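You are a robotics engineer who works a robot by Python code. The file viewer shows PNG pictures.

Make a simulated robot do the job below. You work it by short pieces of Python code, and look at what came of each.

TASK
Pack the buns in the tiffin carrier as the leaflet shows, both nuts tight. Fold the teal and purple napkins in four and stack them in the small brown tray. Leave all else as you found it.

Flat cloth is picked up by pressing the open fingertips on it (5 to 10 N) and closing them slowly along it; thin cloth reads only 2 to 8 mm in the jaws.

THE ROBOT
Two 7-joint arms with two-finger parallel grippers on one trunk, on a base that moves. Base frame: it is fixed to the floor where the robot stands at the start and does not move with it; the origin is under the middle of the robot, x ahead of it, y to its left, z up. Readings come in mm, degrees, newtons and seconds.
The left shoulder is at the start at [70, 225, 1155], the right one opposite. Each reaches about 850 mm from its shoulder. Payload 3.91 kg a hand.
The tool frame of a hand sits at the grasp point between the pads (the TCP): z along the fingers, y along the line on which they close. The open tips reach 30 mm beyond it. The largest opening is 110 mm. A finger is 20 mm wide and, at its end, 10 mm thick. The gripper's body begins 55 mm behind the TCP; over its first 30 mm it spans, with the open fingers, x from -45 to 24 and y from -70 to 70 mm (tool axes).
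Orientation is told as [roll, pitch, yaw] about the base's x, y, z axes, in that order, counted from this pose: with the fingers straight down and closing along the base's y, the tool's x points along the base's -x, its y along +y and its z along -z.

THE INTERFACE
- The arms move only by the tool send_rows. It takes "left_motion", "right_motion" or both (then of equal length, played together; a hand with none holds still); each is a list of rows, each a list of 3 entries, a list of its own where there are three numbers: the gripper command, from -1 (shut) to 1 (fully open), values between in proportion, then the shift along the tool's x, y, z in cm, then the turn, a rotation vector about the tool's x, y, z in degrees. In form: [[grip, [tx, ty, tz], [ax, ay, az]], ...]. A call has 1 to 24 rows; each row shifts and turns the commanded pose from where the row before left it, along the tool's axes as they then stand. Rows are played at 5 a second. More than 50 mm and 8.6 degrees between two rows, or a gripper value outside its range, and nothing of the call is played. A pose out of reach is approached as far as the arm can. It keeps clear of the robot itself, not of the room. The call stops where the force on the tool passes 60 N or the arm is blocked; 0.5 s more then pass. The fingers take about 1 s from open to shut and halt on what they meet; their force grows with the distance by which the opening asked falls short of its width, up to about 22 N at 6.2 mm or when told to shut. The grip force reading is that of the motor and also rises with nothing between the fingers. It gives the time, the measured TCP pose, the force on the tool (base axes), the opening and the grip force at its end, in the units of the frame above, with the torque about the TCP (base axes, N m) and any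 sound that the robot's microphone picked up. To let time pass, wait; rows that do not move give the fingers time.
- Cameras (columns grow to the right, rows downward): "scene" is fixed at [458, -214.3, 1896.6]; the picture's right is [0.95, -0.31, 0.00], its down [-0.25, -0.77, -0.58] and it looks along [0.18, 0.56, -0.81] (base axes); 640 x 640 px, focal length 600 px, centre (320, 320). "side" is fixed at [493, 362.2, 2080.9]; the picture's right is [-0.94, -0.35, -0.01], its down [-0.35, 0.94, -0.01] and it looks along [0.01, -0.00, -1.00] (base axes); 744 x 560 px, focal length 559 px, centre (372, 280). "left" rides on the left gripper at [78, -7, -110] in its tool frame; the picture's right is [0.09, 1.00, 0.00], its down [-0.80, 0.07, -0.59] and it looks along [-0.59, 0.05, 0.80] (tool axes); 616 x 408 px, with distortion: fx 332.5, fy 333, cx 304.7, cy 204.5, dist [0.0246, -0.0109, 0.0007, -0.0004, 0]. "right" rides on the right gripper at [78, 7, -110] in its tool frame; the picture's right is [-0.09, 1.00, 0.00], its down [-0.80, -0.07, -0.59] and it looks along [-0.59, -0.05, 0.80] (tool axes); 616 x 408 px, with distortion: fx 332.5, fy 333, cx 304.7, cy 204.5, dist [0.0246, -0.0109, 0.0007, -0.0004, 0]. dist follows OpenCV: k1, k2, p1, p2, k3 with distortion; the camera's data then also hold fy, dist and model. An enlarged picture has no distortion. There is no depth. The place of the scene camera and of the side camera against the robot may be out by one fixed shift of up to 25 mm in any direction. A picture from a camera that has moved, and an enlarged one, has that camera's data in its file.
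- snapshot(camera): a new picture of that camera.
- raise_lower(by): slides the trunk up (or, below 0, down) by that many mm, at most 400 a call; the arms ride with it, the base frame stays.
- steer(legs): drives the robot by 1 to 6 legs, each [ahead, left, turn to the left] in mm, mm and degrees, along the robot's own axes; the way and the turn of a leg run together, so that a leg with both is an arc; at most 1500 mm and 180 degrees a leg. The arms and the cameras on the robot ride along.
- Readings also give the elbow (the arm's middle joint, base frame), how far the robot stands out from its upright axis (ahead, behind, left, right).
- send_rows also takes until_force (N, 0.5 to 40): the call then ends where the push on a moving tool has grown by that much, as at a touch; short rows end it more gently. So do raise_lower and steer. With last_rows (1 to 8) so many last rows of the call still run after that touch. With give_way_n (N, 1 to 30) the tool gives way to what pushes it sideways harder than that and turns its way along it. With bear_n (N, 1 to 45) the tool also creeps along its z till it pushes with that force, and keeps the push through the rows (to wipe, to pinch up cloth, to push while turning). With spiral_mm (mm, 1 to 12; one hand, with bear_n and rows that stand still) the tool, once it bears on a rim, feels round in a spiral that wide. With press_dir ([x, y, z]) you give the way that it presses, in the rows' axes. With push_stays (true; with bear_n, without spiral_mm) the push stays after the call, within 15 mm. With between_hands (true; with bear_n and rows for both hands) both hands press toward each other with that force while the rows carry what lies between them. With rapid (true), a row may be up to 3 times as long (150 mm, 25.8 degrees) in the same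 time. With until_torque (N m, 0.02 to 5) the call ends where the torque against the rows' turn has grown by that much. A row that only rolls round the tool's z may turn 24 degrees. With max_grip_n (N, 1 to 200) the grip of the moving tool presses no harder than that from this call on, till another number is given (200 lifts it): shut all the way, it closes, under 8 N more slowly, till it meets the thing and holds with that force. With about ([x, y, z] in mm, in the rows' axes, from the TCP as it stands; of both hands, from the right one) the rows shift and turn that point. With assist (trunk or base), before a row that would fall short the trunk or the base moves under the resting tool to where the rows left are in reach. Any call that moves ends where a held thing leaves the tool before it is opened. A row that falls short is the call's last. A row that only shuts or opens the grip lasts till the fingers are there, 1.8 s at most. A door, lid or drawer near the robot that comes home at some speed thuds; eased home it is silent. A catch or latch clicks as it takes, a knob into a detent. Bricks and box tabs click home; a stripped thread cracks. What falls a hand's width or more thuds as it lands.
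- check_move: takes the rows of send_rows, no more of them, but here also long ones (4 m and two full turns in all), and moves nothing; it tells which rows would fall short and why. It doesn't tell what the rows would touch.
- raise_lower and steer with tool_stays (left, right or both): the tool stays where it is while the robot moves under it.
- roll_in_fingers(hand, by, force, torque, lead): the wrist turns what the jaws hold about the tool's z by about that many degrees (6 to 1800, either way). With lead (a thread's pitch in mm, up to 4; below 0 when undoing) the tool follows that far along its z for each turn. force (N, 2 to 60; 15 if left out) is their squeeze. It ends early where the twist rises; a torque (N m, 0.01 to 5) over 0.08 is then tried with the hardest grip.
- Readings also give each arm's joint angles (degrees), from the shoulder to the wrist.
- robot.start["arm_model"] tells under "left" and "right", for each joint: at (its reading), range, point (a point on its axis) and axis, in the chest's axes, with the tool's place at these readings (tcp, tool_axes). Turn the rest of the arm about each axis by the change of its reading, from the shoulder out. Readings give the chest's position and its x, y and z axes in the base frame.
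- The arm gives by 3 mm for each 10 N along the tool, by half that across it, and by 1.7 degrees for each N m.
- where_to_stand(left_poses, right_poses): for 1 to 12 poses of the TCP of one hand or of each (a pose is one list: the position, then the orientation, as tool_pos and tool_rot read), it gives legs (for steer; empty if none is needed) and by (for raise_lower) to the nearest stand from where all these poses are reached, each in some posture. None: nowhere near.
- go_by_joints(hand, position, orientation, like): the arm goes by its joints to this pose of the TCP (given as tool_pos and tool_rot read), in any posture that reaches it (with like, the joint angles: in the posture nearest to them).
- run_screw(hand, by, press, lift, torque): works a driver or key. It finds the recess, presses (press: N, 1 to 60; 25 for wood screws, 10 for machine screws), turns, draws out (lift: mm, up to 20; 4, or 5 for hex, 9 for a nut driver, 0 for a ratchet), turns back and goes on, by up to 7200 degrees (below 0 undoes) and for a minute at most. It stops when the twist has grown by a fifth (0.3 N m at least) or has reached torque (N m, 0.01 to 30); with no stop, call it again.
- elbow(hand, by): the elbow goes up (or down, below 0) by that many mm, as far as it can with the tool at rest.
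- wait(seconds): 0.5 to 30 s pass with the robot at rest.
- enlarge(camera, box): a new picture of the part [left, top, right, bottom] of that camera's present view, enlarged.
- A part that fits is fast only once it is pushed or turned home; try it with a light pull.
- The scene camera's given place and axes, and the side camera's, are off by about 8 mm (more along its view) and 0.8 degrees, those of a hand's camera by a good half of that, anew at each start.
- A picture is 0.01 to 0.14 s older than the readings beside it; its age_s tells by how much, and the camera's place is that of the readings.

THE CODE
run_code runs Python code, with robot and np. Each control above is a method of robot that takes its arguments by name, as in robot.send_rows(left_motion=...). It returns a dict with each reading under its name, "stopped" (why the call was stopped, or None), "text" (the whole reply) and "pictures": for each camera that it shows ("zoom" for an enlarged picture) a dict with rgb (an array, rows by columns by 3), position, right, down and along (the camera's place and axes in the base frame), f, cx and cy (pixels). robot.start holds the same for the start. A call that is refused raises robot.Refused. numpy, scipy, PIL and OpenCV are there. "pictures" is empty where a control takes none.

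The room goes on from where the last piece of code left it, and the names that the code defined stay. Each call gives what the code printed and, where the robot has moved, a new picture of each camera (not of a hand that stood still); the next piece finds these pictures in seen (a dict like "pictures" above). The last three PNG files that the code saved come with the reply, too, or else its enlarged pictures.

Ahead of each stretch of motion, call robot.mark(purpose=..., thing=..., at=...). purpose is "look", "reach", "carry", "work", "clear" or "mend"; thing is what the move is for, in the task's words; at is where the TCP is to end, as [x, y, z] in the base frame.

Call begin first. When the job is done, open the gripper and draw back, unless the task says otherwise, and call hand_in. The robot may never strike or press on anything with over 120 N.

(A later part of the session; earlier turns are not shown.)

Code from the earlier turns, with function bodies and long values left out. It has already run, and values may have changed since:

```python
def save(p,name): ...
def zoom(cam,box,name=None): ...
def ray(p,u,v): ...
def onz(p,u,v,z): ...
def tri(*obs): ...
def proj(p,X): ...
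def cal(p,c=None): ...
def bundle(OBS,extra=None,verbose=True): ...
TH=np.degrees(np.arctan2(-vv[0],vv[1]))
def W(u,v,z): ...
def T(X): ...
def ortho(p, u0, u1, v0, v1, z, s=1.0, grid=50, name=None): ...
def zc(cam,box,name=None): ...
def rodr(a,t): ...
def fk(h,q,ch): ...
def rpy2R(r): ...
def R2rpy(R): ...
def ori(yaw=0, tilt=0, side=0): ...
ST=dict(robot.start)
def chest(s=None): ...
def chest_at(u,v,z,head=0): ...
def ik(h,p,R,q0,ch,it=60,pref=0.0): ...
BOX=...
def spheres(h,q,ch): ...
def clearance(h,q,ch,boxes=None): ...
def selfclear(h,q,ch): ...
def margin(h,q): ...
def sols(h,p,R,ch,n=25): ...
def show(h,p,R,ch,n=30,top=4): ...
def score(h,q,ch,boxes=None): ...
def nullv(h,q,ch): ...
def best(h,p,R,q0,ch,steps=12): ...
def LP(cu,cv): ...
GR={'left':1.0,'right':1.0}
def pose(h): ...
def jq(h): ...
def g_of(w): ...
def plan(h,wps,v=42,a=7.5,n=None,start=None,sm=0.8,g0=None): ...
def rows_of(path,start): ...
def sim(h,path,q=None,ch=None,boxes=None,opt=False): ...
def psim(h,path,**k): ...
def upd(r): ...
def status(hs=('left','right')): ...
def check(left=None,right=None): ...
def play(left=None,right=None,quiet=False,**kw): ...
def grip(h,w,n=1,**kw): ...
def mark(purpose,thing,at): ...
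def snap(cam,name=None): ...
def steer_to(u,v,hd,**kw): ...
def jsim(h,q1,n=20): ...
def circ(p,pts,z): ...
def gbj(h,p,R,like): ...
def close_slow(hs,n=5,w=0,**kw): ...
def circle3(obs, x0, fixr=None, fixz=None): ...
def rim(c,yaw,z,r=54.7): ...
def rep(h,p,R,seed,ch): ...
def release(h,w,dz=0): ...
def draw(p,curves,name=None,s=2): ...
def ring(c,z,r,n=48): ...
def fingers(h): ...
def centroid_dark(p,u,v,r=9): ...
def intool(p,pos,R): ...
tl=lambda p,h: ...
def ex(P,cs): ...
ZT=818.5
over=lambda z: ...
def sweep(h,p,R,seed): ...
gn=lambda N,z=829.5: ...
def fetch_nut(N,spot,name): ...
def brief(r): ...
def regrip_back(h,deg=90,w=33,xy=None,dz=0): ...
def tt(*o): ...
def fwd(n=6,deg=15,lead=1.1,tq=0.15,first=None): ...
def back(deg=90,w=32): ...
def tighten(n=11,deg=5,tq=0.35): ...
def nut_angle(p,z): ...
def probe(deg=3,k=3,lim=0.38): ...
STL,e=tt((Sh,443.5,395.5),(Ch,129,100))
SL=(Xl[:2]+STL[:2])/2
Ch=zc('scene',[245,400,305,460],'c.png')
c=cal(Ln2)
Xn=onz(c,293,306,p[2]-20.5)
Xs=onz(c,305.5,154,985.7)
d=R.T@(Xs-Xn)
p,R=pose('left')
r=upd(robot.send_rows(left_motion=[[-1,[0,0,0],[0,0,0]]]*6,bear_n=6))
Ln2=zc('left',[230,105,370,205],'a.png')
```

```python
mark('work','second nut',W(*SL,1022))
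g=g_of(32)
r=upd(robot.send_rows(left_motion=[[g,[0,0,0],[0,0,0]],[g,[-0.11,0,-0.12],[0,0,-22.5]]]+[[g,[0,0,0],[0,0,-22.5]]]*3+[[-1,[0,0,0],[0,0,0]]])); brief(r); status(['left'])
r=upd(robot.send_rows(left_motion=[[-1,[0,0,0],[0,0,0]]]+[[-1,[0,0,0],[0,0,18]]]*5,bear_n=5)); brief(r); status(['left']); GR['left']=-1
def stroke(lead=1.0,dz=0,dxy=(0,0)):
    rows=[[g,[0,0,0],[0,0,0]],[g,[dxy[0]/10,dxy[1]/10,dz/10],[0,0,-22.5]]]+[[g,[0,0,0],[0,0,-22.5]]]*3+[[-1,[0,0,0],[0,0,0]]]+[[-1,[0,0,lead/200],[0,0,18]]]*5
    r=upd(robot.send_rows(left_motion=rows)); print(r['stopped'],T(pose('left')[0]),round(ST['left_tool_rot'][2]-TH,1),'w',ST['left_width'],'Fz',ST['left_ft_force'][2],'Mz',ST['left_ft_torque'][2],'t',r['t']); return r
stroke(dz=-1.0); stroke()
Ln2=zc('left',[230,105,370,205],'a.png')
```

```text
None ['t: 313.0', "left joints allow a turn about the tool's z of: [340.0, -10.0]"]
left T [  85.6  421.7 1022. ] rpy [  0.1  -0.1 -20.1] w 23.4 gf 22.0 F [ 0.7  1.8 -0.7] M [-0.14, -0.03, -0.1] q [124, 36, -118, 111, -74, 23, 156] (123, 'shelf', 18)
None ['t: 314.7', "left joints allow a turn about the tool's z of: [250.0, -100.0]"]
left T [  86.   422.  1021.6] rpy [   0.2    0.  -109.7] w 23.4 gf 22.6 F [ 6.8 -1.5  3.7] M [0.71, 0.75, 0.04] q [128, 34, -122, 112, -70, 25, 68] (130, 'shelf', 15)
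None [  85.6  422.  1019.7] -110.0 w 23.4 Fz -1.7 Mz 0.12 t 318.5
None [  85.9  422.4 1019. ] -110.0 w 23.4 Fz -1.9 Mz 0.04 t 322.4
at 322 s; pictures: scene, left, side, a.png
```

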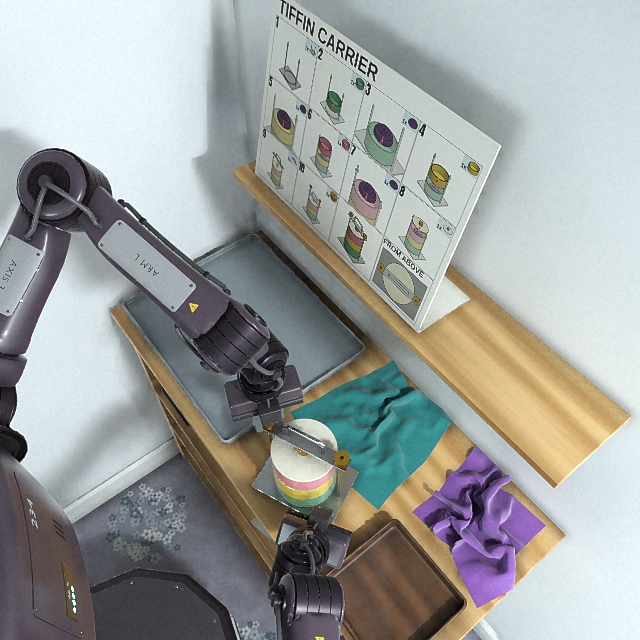

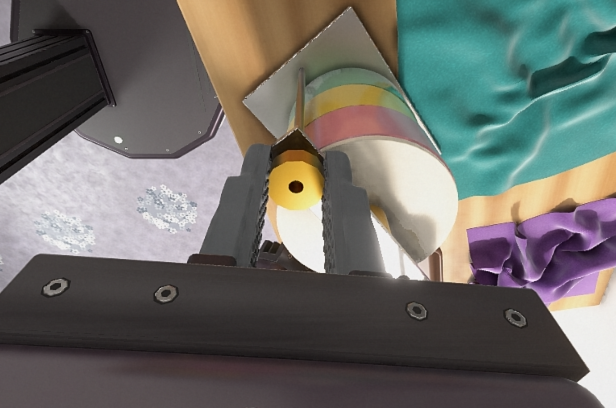

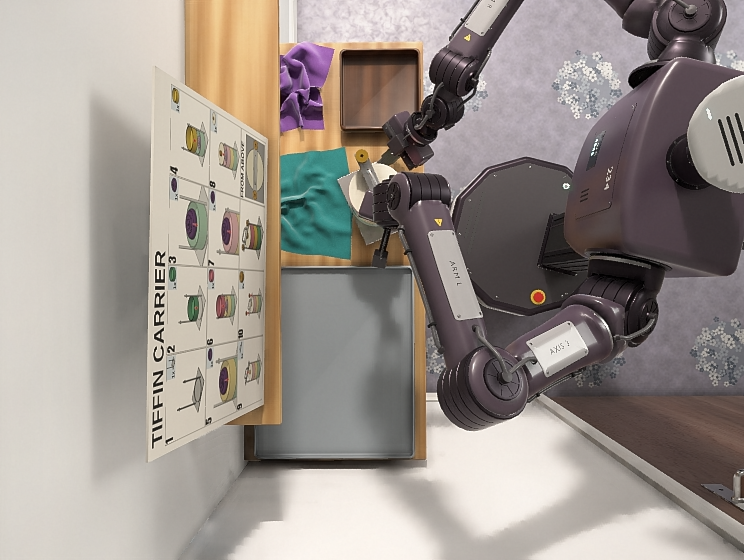

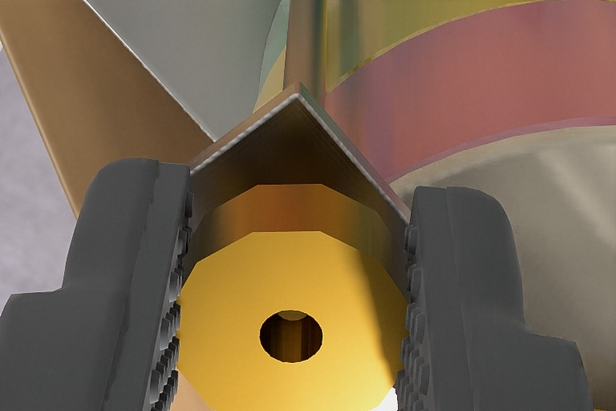

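```python
n_st=3
for k in range(8):
    r=stroke(dz=-3.5 if k==0 else (0 if T(pose('left')[0])[2]>1020.5 else -1)); n_st+=1
    if r['stopped'] or ST['left_ft_torque'][2]>0.22 or ST['left_width']>23.55: break
print(n_st)
Ln2=zc('left',[250,130,350,210],'a.png')
```

```text
Traceback (most recent call last):
  File "code103", line 4, in <module>
    r=stroke(dz=-3.5 if k==0 else (0 if T(pose('left')[0])[2]>1020.5 else -1)); n_st+=1
  File "code102", line 8, in stroke
    r=upd(robot.send_rows(left_motion=rows)); print(r['stopped'],T(pose('left')[0]),round(ST['left_tool_rot'][2]-TH,1),'w',ST['left_width'],'Fz',ST['left_ft_force'][2],'Mz',ST['left_ft_torque'][2],'t',r['t']); return r
          ~~~~~~~~~~~~~~~^^^^^^^^^^^^^^^^^^
Refused: row 2 steps farther than a row can; nothing moved
at 322 s; pictures: scene, side
```

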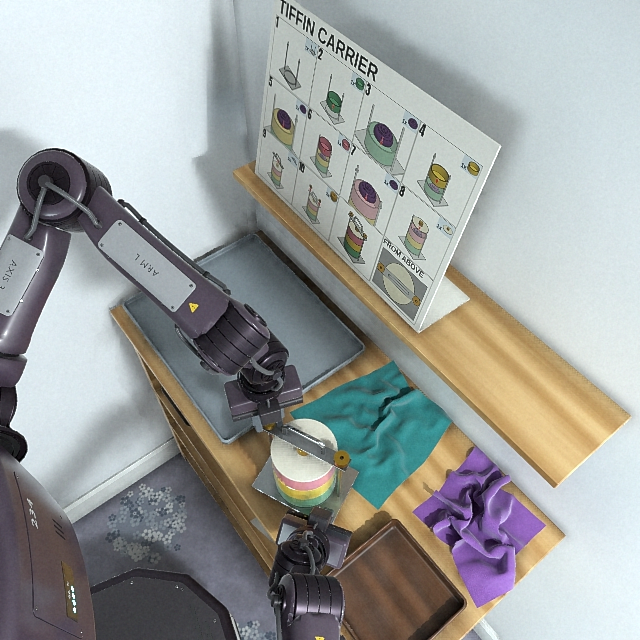

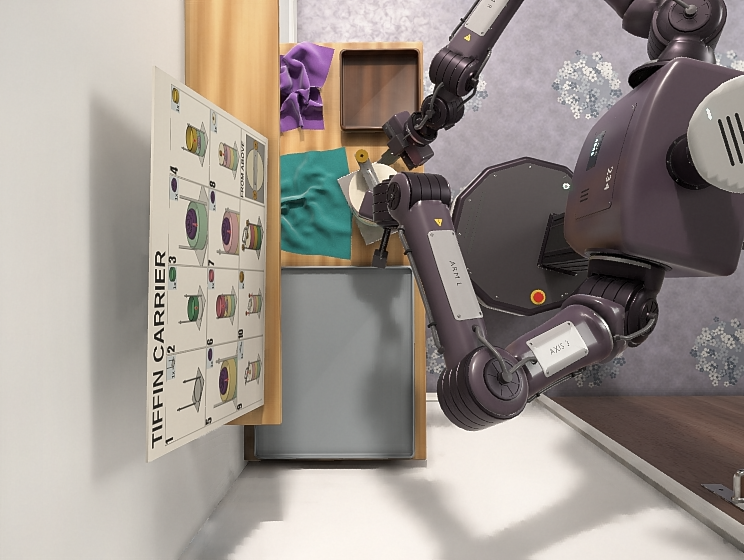

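```python
def stroke(lead=1.0,dz=0):
    rows=[[g,[0,0,0],[0,0,0]]]+[[g,[0,0,dz/40],[0,0,-22.5]]]*4+[[-1,[0,0,0],[0,0,0]]]+[[-1,[0,0,lead/200],[0,0,18]]]*5
    r=upd(robot.send_rows(left_motion=rows)); print(r['stopped'],T(pose('left')[0]),round(ST['left_tool_rot'][2]-TH,1),'w',ST['left_width'],'Fz',ST['left_ft_force'][2],'Mz',ST['left_ft_torque'][2],'t',r['t']); return r
for k in range(8):
    r=stroke(dz=-3.5 if k==0 else (0 if T(pose('left')[0])[2]>1020.5 else -1)); n_st+=1
    if r['stopped'] or ST['left_ft_torque'][2]>0.22 or ST['left_width']>23.55: break
print(n_st)
Ln2=zc('left',[250,130,350,210],'a.png')
```

```text
None [  86.   422.9 1022.2] -110.0 w 23.4 Fz 0.9 Mz 0.07 t 326.4
None [  85.7  421.9 1021.4] -109.8 w 23.4 Fz -2.0 Mz -0.04 t 330.1
None [  85.7  422.  1021.5] -110.3 w 23.4 Fz -0.1 Mz -0.05 t 334.0
None [  85.3  422.1 1020.6] -110.1 w 23.4 Fz -2.1 Mz -0.01 t 338.5
None [  85.1  422.1 1020.4] -110.2 w 23.4 Fz -0.1 Mz 0.04 t 342.8
None [  85.6  421.6 1020.3] -110.1 w 23.4 Fz -2.4 Mz 0.04 t 346.9
None [  85.5  422.1 1020.4] -110.1 w 23.4 Fz 0.0 Mz 0.07 t 351.2
None [  85.8  421.7 1020.6] -109.9 w 23.4 Fz -1.4 Mz 0.02 t 354.9
11
at 355 s; pictures: scene, side, a.png
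```

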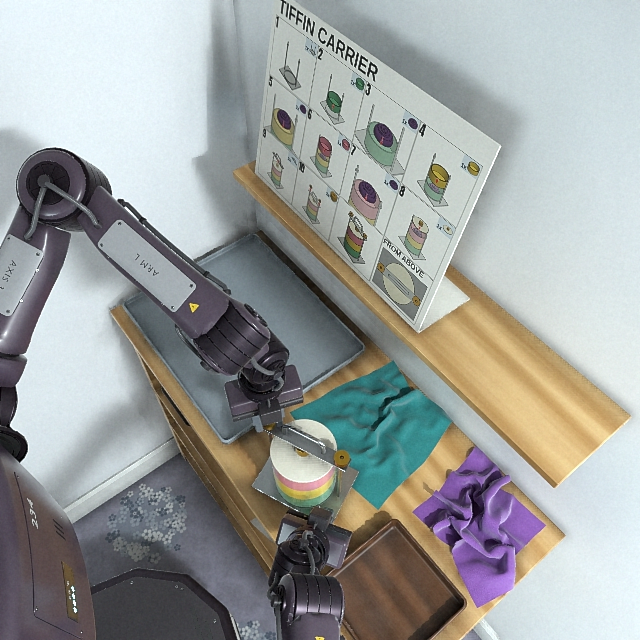

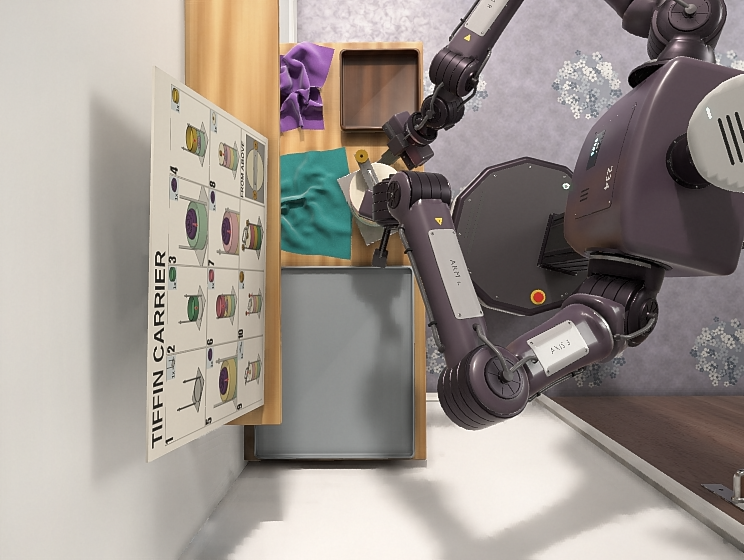

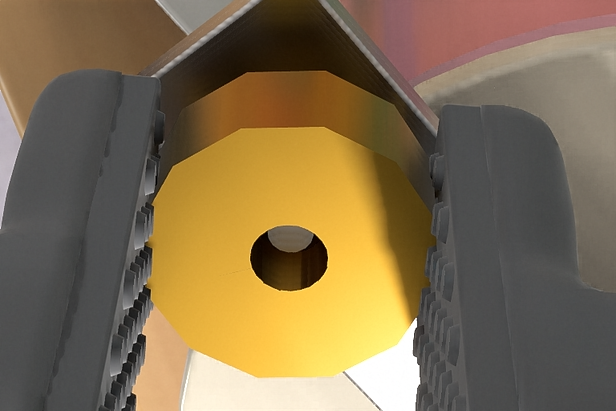

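```python
for k in range(3):
    r=upd(robot.send_rows(left_motion=[[g,[0,0,0],[0,0,0]]]+[[g,[0,0,-0.015],[0,0,-22.5]]]*4+[[-1,[0,0,0],[0,0,0]]]))
    r=tighten(10,9,0.33)
    if r['stopped'] or ST['left_width']>23.55 or ST['left_ft_torque'][2]>0.22: break
La=zc('left',[250,130,350,210],'a.png')
```

```text
None ['t: 360.2', "left joints allow a turn about the tool's z of: [250.0, -100.0]"]
turned 90.10000000000001 Mz -0.1 0.05
left T [  85.6  421.7 1021. ] rpy [   0.1    0.1 -109.9] w 23.4 gf 21.8 F [ 5.4 -2.1 -3.1] M [0.45, 0.5, 0.05] q [130, 33, -126, 113, -66, 26, 69] (131, 'shelf', 15)
right T [ 89.4 272.  854.7] rpy [ -0.4 -40.9  32.3] w 0.0 gf 17.2 F [-1.3 -2.5 15.8] M [-0.2, -0.04, 0.22] q [68, 39, -96, 108, -31, -30, 90] (53, 'table', 15)
stopped in row 4 (left hand): the torque grew by the amount asked; the commanded pose is now the measured one ['t: 363.8', "left joints allow a turn about the tool's z of: [310.0, -40.0]", 'stopped in row 4 (left hand): the torque grew by the amount asked; the commanded pose is now the measured one']
turned 24.700000000000003 Mz 0.01 -0.2
left T [  86.3  421.5 1021.6] rpy [  0.1   0.  -44.3] w 23.4 gf 21.8 F [-0.7 -0.6 -0.5] M [0.39, -0.08, -0.2] q [125, 35, -119, 111, -73, 23, 132] (126, 'shelf', 16)
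right T [ 89.4 272.  854.7] rpy [ -0.4 -40.8  32.3] w 0.0 gf 17.0 F [-0.7 -1.7 15. ] M [-0.1, -0.25, 0.31] q [68, 39, -96, 108, -31, -30, 90] (53, 'table', 15)
at 364 s; pictures: scene, left, side, a.png
```

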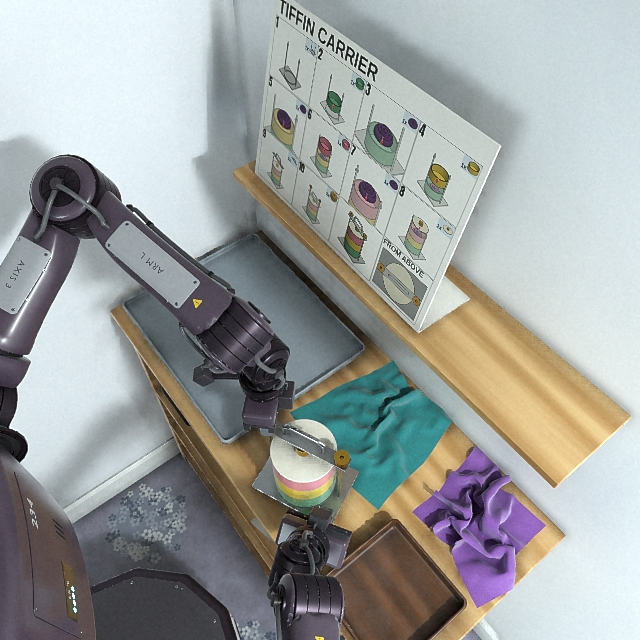

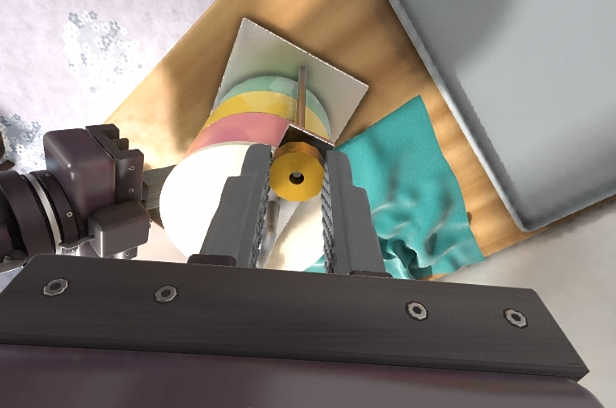

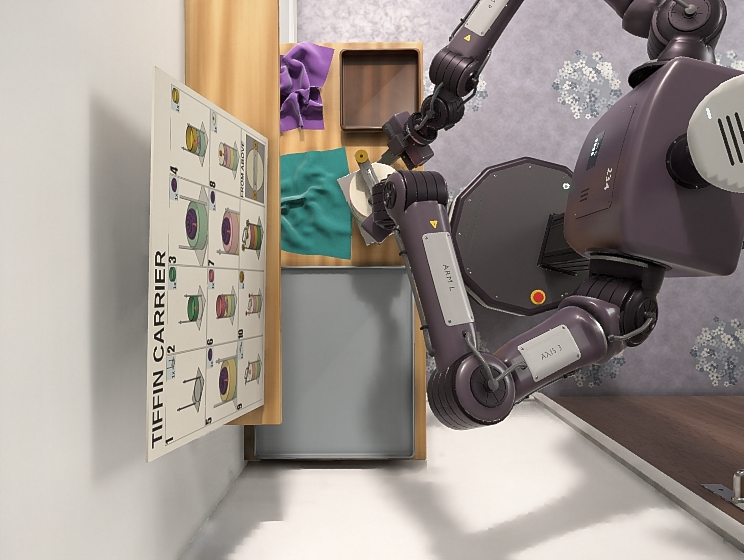

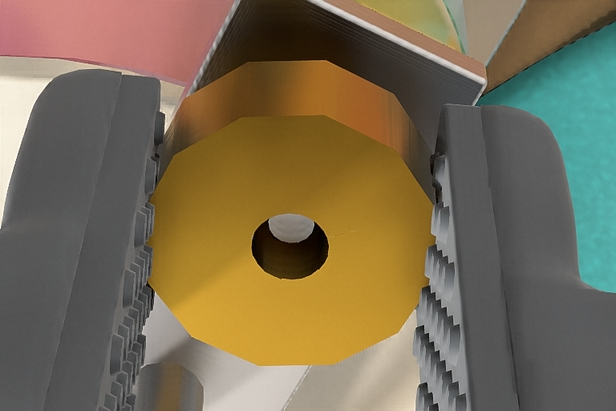

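```python
probe(3,3,0.45)
Lb_=zc('left',[250,130,350,210],'b.png')
```

```text
turned 1.5 Mz 0.36 w 23.4 []
turned 2.8 Mz 0.44 w 23.5 []
turned 3.3 Mz 0.35 w 23.5 []
at 365 s; pictures: scene, left, side, b.png
```

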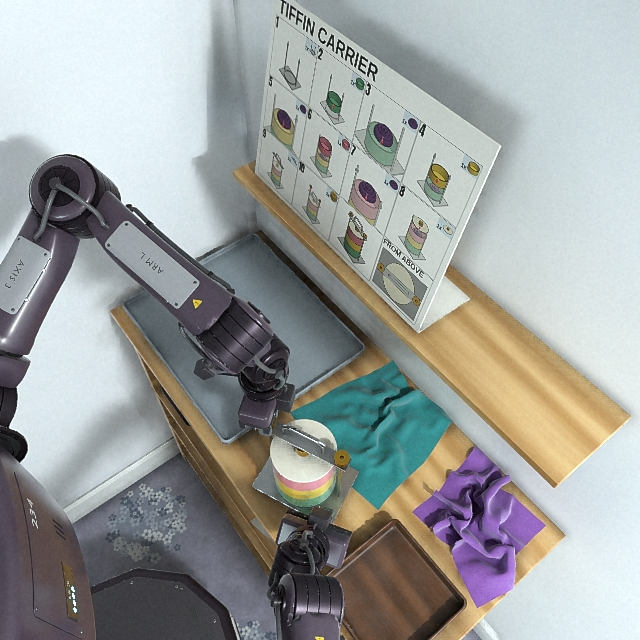

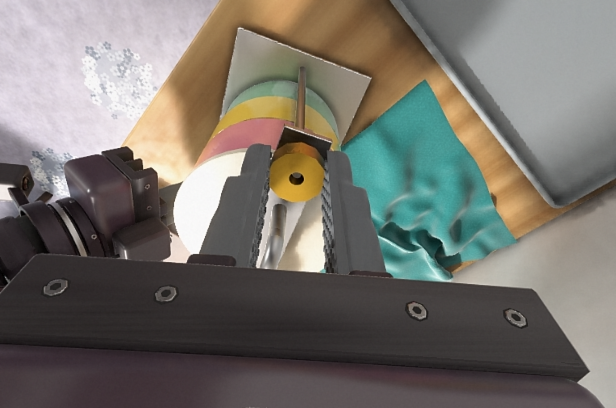

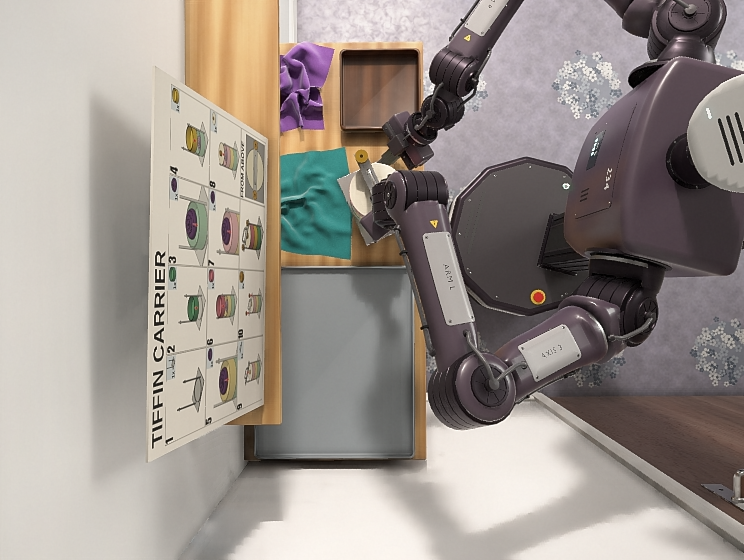

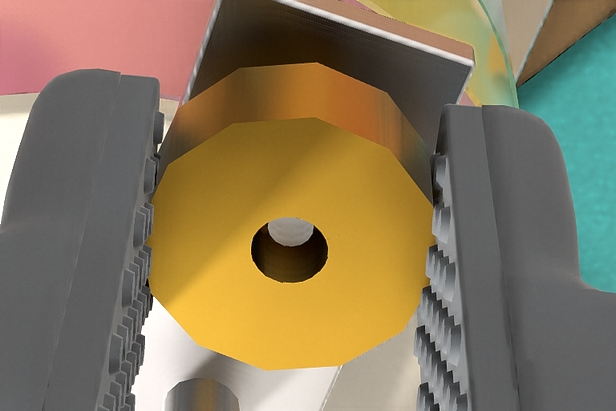

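```python
pR,RR=pose('right'); p,R=pose('left')
paR=plan('right',[(pR+[0,0,18]-10*RR[:,2],None,None,14),(W(10,185,950),ori(45,42),g_of(60))],v=30)
HC=np.array([113.5,359.4]); Rh_=ori(24.2-90)
pre,kw=release('left',33)
paL=pre+plan('left',[(p+[0,0,42],None,None,20),(W(*HC,1065),Rh_,None,28),(W(*HC,1052),None,None,15)],**kw)
psim('right',paR); psim('left',paL)
mark('reach','tiffin carrier',W(*HC,1029)); play(left=paL,right=paR)
Lb=snap('left'); fy=np.radians(24.2); draw(Lb,[np.array([W(HC[0]-d*np.sin(fy),HC[1]+d*np.cos(fy),1017.2) for d in np.linspace(-30,30,13)]),fingers('left')],'a.png'); Rh=zc('right',[200,20,480,285],'b.png')
```

```text
right 9 {'q': [77, 68, -91, 128, -41, -9, 83], 'clear': (54, 'table', 15, 0), 'margin': 16, 'err': np.float64(0.4)}
left 9 {'q': [125, 22, -119, 97, -72, 31, 109], 'clear': (81, 'shelf', 16, 6), 'margin': 9, 'err': np.float64(0.5)}
stopped: None ["left joints allow a turn about the tool's z of: [300.0, -60.0]", "right joints allow a turn about the tool's z of: [90.0, -260.0]"]
left T [ 113.   358.8 1052.4] rpy [  0.1   0.  -66.3] w 32.5 gf 0.0 F [ 2.6  0.4 -0.2] M [-0.03, 0.31, 0.14] q [128, 21, -121, 99, -69, 32, 111] (84, 'shelf', 16)
right T [ 10.4 185.  942.9] rpy [  0.7 -41.2  44.4] w 60.3 gf 0.1 F [ 0.1 -0.7  0.2] M [-0.26, -0.11, 0.27] q [75, 68, -90, 128, -41, -10, 83] (157, 'table', 15)
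at 368 s; pictures: scene, right, left, side, a.png, b.png
```

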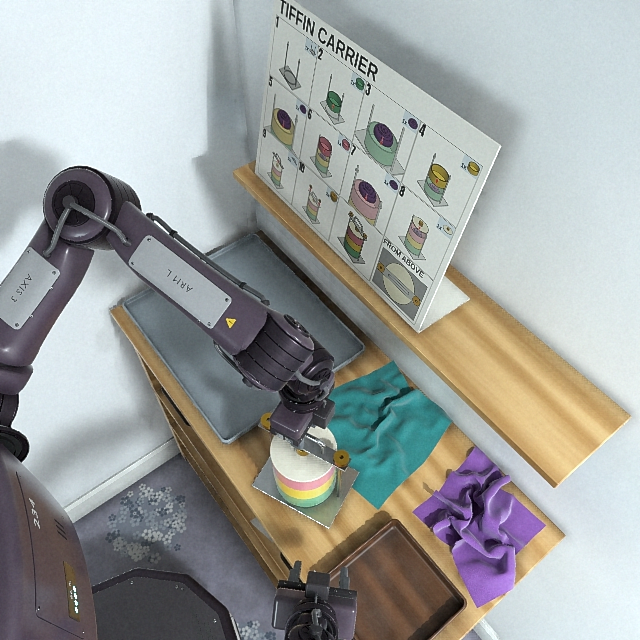

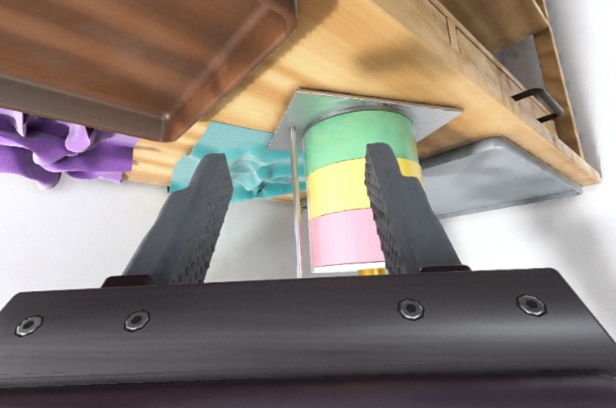

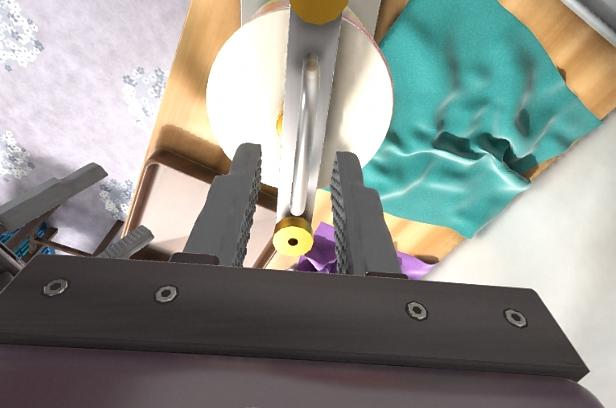

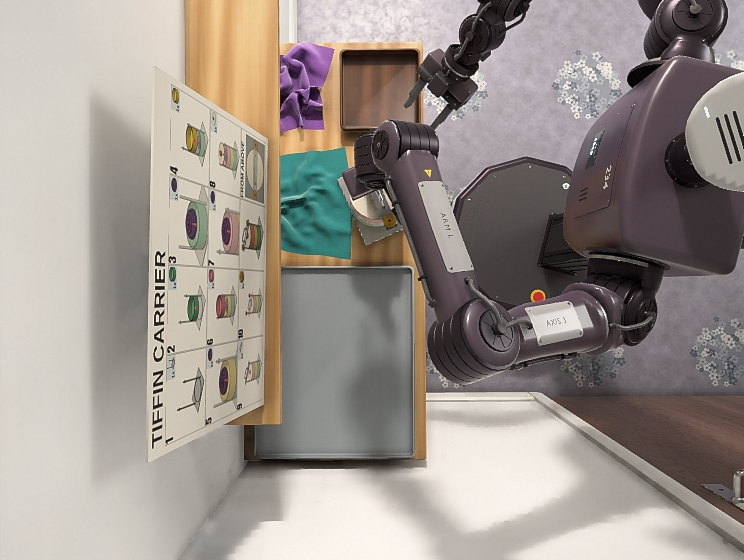

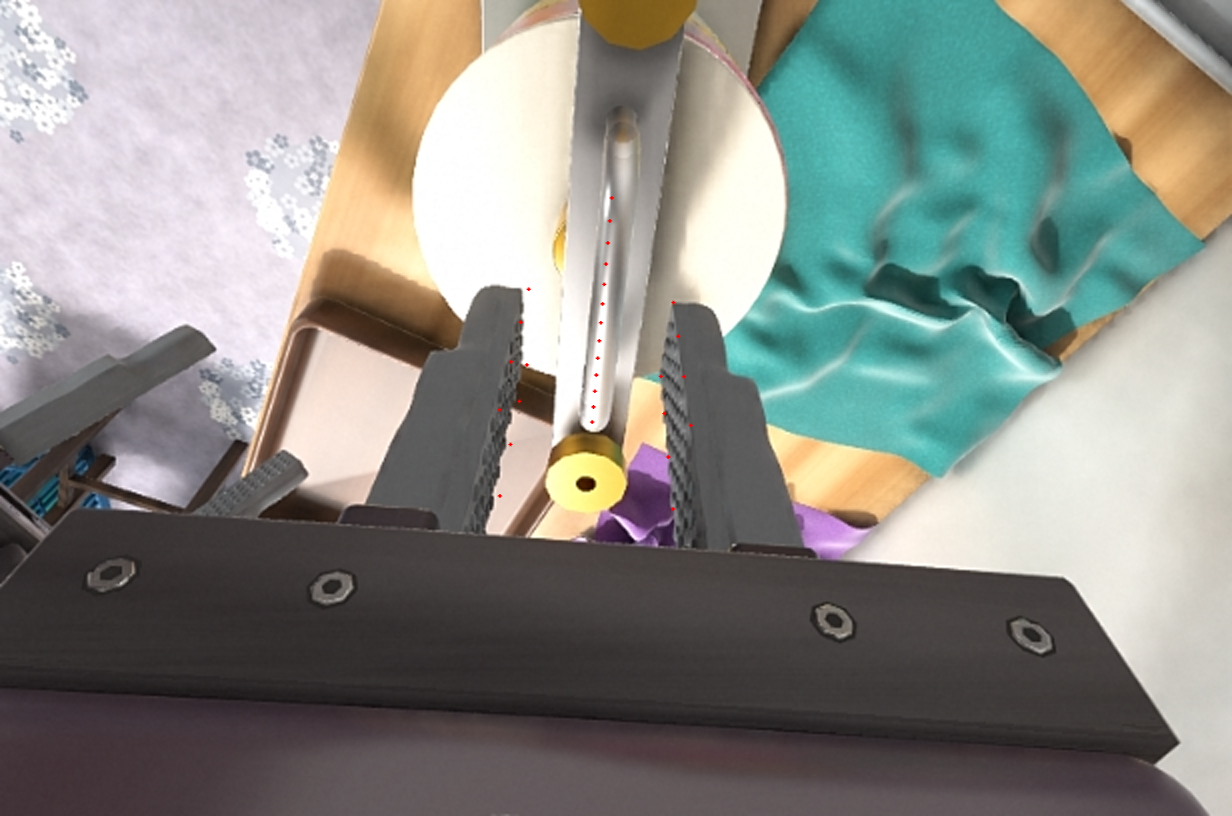

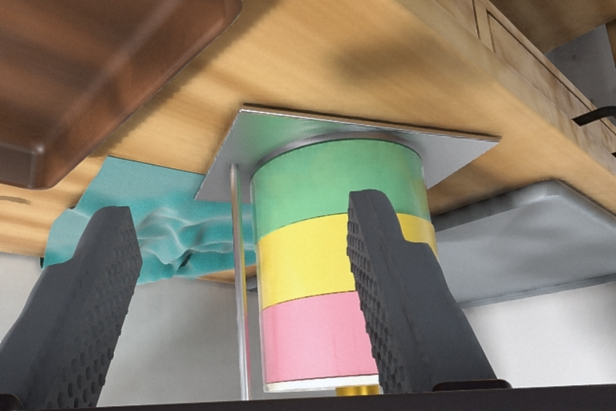

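```python
import inspect
print(status() if 'status' in globals() else '')
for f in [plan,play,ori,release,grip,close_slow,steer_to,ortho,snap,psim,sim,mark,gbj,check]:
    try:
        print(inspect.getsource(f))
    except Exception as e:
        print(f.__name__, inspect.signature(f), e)
s1=snap('scene','s1'); s2=snap('side','s2')
```

```text
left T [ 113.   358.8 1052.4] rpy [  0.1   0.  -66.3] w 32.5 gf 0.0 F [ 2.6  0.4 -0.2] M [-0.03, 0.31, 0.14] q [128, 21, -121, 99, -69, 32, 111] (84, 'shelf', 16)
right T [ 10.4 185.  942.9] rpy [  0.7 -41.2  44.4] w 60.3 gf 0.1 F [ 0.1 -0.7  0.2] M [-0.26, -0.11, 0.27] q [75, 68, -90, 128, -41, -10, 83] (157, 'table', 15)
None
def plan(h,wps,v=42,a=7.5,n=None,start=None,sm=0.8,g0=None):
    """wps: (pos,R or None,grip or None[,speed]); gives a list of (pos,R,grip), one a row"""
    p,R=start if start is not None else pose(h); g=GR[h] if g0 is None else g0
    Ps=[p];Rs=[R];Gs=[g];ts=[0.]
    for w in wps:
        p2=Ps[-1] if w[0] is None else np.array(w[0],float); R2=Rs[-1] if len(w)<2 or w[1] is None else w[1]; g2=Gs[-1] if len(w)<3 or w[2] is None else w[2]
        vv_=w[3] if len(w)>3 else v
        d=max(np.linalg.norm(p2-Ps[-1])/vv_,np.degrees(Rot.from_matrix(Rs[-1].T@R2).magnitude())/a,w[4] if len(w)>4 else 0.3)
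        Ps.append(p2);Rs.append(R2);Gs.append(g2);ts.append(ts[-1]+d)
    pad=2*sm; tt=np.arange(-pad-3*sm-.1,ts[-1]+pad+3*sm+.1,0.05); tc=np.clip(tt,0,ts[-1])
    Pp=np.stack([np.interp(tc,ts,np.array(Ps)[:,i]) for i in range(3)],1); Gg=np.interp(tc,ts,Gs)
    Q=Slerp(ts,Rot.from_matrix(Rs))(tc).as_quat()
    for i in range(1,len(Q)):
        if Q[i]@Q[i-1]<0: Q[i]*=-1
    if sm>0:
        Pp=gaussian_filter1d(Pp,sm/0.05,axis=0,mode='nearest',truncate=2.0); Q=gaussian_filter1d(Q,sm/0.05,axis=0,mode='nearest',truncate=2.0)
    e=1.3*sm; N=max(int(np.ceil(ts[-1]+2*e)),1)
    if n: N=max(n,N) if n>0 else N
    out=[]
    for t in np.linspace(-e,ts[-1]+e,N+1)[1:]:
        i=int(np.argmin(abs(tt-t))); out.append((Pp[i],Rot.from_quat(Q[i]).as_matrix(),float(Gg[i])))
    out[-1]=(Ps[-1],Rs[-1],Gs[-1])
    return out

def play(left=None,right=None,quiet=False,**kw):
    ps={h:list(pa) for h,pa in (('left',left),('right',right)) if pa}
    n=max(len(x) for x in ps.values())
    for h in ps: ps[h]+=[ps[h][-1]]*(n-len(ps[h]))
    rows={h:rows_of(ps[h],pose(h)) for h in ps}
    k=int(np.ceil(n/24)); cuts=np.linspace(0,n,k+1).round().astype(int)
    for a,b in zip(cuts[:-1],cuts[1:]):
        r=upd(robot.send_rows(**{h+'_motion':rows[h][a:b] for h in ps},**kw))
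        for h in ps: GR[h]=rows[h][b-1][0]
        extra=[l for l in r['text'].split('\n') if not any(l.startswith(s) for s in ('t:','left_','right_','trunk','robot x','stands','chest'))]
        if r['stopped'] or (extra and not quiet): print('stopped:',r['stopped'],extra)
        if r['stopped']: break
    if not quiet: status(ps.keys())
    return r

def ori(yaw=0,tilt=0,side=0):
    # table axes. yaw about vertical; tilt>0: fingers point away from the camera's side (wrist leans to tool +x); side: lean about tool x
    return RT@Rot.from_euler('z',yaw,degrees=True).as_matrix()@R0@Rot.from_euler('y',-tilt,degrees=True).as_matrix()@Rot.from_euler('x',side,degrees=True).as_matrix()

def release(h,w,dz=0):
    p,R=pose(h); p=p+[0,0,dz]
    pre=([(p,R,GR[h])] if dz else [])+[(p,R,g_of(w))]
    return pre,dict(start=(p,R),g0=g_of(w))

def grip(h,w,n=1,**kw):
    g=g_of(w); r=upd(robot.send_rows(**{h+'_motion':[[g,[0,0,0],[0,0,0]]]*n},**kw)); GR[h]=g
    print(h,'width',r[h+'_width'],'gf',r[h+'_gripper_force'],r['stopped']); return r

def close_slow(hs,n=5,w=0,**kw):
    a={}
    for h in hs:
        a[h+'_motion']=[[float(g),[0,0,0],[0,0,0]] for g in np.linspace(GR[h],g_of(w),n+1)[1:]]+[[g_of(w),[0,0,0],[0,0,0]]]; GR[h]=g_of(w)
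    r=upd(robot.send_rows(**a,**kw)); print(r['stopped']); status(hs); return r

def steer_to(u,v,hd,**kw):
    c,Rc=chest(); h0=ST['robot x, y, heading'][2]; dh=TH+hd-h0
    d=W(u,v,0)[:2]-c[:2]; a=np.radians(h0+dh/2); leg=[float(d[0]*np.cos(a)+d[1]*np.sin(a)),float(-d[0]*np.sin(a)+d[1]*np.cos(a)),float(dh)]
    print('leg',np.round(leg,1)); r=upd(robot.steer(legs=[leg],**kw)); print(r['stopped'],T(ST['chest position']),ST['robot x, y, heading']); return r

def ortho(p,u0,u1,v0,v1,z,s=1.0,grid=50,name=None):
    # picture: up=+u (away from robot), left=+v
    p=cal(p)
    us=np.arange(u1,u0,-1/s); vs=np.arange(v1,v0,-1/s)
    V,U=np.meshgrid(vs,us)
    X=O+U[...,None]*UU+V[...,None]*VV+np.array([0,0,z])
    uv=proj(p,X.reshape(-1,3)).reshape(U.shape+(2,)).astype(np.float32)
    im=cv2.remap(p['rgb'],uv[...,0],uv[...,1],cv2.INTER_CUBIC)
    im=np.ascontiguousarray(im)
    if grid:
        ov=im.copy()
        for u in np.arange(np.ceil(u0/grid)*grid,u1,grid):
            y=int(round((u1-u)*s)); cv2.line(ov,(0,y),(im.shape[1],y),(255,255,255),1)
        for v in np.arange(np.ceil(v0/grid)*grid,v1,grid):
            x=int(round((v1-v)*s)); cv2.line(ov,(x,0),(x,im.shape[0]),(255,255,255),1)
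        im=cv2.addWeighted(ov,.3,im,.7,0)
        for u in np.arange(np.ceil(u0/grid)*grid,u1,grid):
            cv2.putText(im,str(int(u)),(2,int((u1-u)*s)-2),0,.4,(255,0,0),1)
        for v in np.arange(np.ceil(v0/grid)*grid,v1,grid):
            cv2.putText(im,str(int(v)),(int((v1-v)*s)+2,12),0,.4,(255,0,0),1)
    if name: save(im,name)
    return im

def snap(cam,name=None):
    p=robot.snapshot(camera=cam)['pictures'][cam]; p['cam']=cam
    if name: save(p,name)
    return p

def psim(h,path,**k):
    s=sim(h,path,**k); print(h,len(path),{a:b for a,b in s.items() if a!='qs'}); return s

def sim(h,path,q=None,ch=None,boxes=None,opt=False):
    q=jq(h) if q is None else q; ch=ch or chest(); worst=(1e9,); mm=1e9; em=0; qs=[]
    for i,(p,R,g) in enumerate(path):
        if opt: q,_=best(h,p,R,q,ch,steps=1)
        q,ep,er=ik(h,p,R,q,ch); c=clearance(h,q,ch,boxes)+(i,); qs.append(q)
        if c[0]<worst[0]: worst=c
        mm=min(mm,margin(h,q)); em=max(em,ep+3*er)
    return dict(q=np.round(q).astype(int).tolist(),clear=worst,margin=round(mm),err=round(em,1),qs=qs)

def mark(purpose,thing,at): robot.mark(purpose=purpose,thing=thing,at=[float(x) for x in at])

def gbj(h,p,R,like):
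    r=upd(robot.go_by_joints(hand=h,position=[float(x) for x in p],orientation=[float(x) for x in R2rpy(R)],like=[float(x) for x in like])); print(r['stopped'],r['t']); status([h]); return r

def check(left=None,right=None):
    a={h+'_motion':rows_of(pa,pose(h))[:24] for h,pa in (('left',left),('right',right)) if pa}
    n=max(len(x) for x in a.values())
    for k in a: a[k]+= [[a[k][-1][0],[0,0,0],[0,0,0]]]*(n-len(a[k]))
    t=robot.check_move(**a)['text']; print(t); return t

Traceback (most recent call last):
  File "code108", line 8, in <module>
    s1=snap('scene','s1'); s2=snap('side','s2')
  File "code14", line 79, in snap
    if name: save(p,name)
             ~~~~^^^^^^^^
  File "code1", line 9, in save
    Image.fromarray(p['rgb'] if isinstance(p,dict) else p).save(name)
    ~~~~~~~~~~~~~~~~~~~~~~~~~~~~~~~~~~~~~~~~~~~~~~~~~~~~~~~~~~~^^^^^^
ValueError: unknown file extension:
at 368 s; pictures: none, as the robot has not moved
```

```python
s1=snap('scene','s1.png'); s2=snap('side','s2.png')
im=ortho(s2,-20,440,-20,980,ZT,1.2,name='o1.png')
print(BOX)
```

```text
{'shelf': ([263, -200, 1181], [420, 772, 1199]), 'leaflet': ([280, 230, 1208], [420, 740, 1650]), 'lwall': ([-3000, 962, 0], [600, 1200, 2500]), 'table': ([0, 0, 0], [418, 938, 817.0]), 'back': ([425, -2000, 0], [600, 2000, 2500])}
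at 368 s; pictures: s1.png, s2.png, o1.png
```

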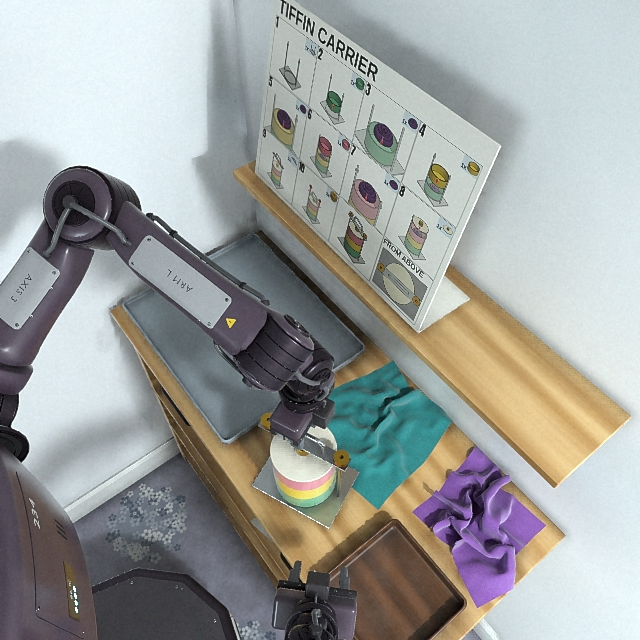

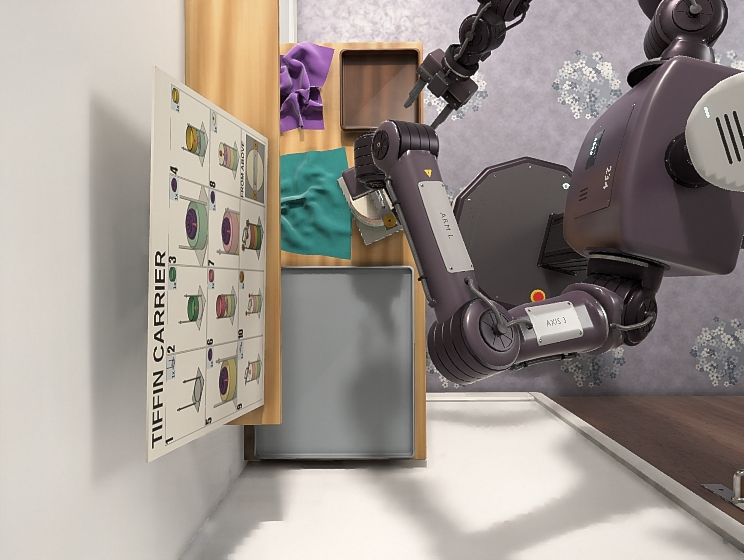

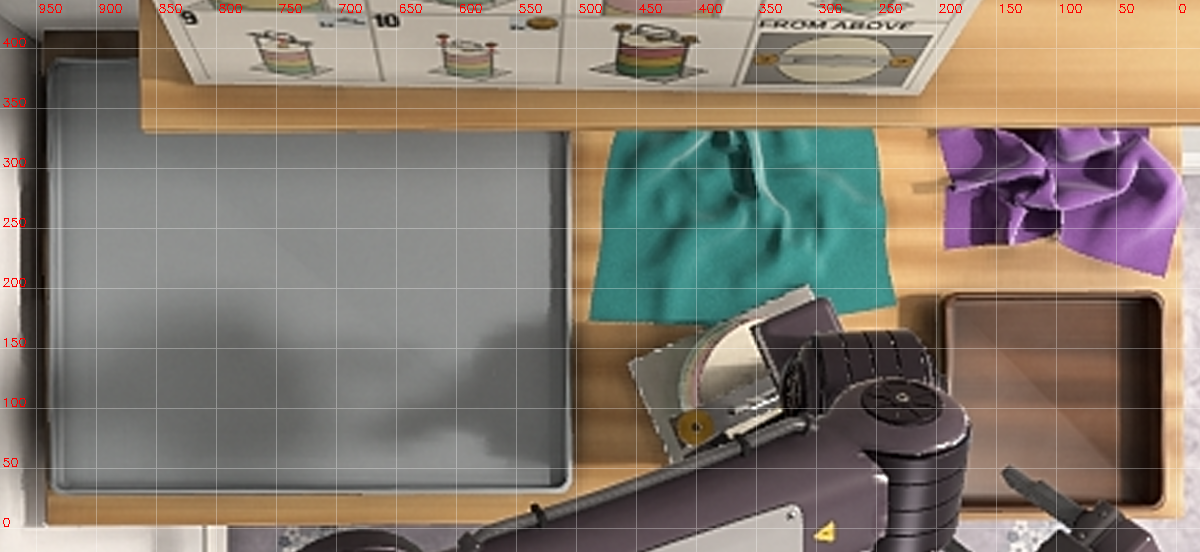

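```python
Rh=ori(24.2-90)
pk=W(113.3,359.2,1029)
mark('reach','tiffin carrier handle',pk)
play(left=plan('left',[(pk,Rh,None,14)],sm=0.5))
close_slow(['left'],n=3)
Rp=ori(3.3-90)
pa=plan('left',[(W(113.3,359.2,1068),Rh,None,12),(W(130,720,1068),Rp,None,30),(W(130,720,1040),Rp,None,12)])
s=psim('left',pa)
zc('left',[150,100,460,400],'z1.png')
```

```text
stopped: None ["left joints allow a turn about the tool's z of: [300.0, -60.0]"]
left T [ 113.4  359.4 1029.3] rpy [ -0.4  -0.1 -65.7] w 32.5 gf 0.1 F [ 2.1 -3.   1.1] M [0.67, 0.19, 0.04] q [127, 21, -123, 99, -66, 30, 113] (95, 'shelf', 16)
None
left T [ 113.7  360.1 1029.1] rpy [  0.   -0.3 -66. ] w 7.2 gf 22.2 F [ 8.  -1.1  0.7] M [0.49, 0.45, -0.09] q [127, 22, -123, 100, -66, 30, 113] (95, 'shelf', 16)
left 20 {'q': [146, 68, -147, 98, -84, 18, 39], 'clear': (52, 'shelf', 16, 15), 'margin': 0, 'err': np.float64(43.2)}
at 371 s; pictures: scene, left, side, z1.png
```

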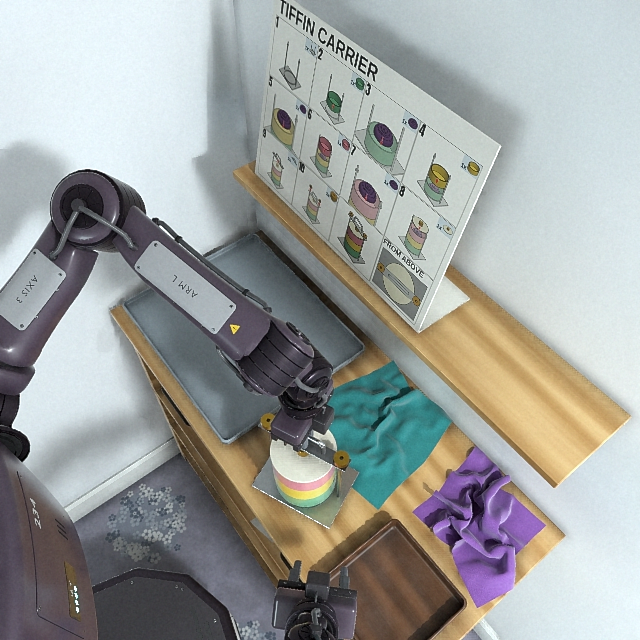

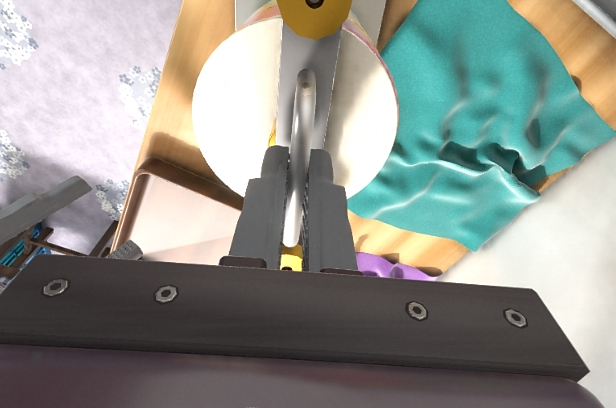

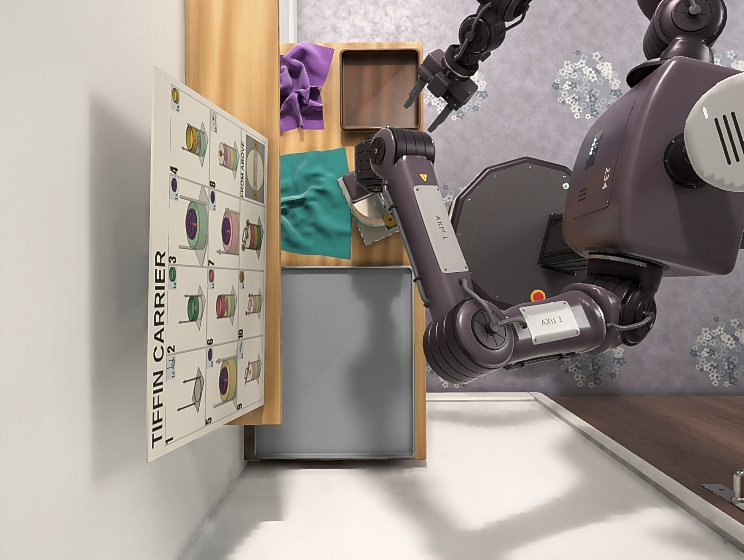

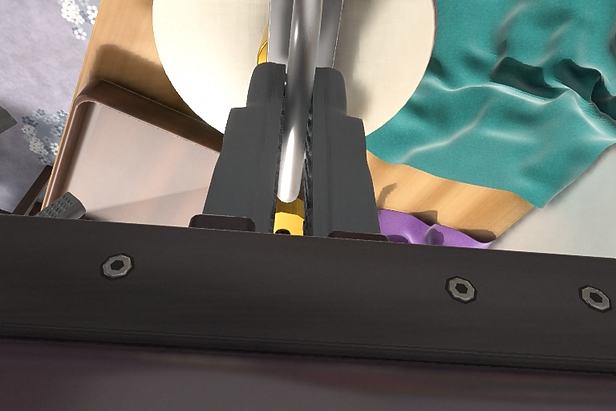

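```python
for yaw in (-87,-66,-45,-30):
  for (u,v) in ((130,720),(130,670),(150,690)):
    Rp=ori(yaw)
    pa=plan('left',[(W(113.3,359.2,1068),Rh,None,12),(W(u,v,1068),Rp,None,30),(W(u,v,1040),Rp,None,12)])
    print(yaw,u,v,end=' '); s=psim('left',pa)
Rp=ori(-66)
pa=plan('left',[(W(113.3,359.2,1068),Rh,None,12),(W(130,700,1068),Rp,None,30),(W(130,700,1040),Rp,None,12)])
check(left=pa)
print(robot.start['arm_model']['left'])
```

```text
-87 130 720 left 20 {'q': [146, 68, -147, 98, -84, 18, 39], 'clear': (52, 'shelf', 16, 15), 'margin': 0, 'err': np.float64(43.2)}
-87 130 670 left 19 {'q': [149, 65, -147, 105, -84, 20, 47], 'clear': (62, 'shelf', 16, 14), 'margin': 0, 'err': np.float64(10.3)}
-87 150 690 left 19 {'q': [147, 65, -147, 99, -84, 21, 41], 'clear': (44, 'shelf', 16, 14), 'margin': 0, 'err': np.float64(11.3)}
-66 130 720 left 20 {'q': [146, 68, -147, 98, -84, 18, 60], 'clear': (51, 'shelf', 16, 15), 'margin': 0, 'err': np.float64(43.2)}
-66 130 670 left 19 {'q': [149, 65, -147, 105, -84, 20, 68], 'clear': (60, 'shelf', 16, 14), 'margin': 0, 'err': np.float64(10.3)}
-66 150 690 left 19 {'q': [147, 65, -147, 99, -84, 21, 62], 'clear': (43, 'shelf', 16, 14), 'margin': 0, 'err': np.float64(10.8)}
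-45 130 720 left 20 {'q': [146, 68, -147, 98, -84, 18, 80], 'clear': (53, 'shelf', 11, 17), 'margin': 0, 'err': np.float64(42.9)}
-45 130 670 left 19 {'q': [149, 65, -147, 105, -84, 20, 89], 'clear': (64, 'shelf', 16, 14), 'margin': 0, 'err': np.float64(10.3)}
-45 150 690 left 19 {'q': [147, 65, -147, 99, -84, 21, 83], 'clear': (46, 'shelf', 16, 14), 'margin': 0, 'err': np.float64(11.0)}
-30 130 720 left 20 {'q': [146, 68, -147, 98, -84, 18, 96], 'clear': (52, 'shelf', 18, 16), 'margin': 0, 'err': np.float64(43.1)}
-30 130 670 left 19 {'q': [149, 65, -147, 105, -84, 20, 104], 'clear': (66, 'shelf', 18, 15), 'margin': 0, 'err': np.float64(10.3)}
-30 150 690 left 19 {'q': [147, 65, -147, 99, -84, 21, 98], 'clear': (46, 'shelf', 18, 15), 'margin': 0, 'err': np.float64(10.8)}
left hand would fall short: row 15, 16, 17 (row 15: joint 3, 5 at its end (1 is at the shoulder); short by 15.0 mm and 0.0 degrees; another posture of the arm reaches the last pose; with assist the robot looks for a place from which the rows are in reach)
{'at': array([ 16.4, 125.1, -10.8, 112.3, -83.8,  34. , 105.7]), 'range': array([[ -66.,  170.],
       [ -23.,  147.],
       [-147.,  147.],
       [   2.,  144.],
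       [ -84.,   84.],
       [-115.,  115.],
       [-172.,  172.]]), 'point': array([[ 66.5, 152.4,   0.7],
       [ 66.5, 222.4,   0.9],
       [ 51.8, 295.9,  50.6],
       [ 37. , 469.7, 169.3],
       [318.9, 425.5, 156.3],
       [330.5, 466. ,  94.3],
       [330.8, 466.2,  39.3]]), 'axis': array([[ 0. , -1. , -0. ],
       [ 1. , -0. ,  0.3],
       [ 0.2, -0.8, -0.6],
       [ 0.1,  0.6, -0.8],
       [-0.2, -0.8, -0.6],
       [-1. ,  0.3, -0. ],
       [-0. , -0. ,  1. ]]), 'slides': [False, False, False, False, False, False, False], 'tcp': array([331.4, 466.6, -95.7]), 'tool_axes': array([[-1.,  0., -0.],
       [ 0.,  1.,  0.],
       [ 0.,  0., -1.]])}
at 371 s; pictures: scene, side
```

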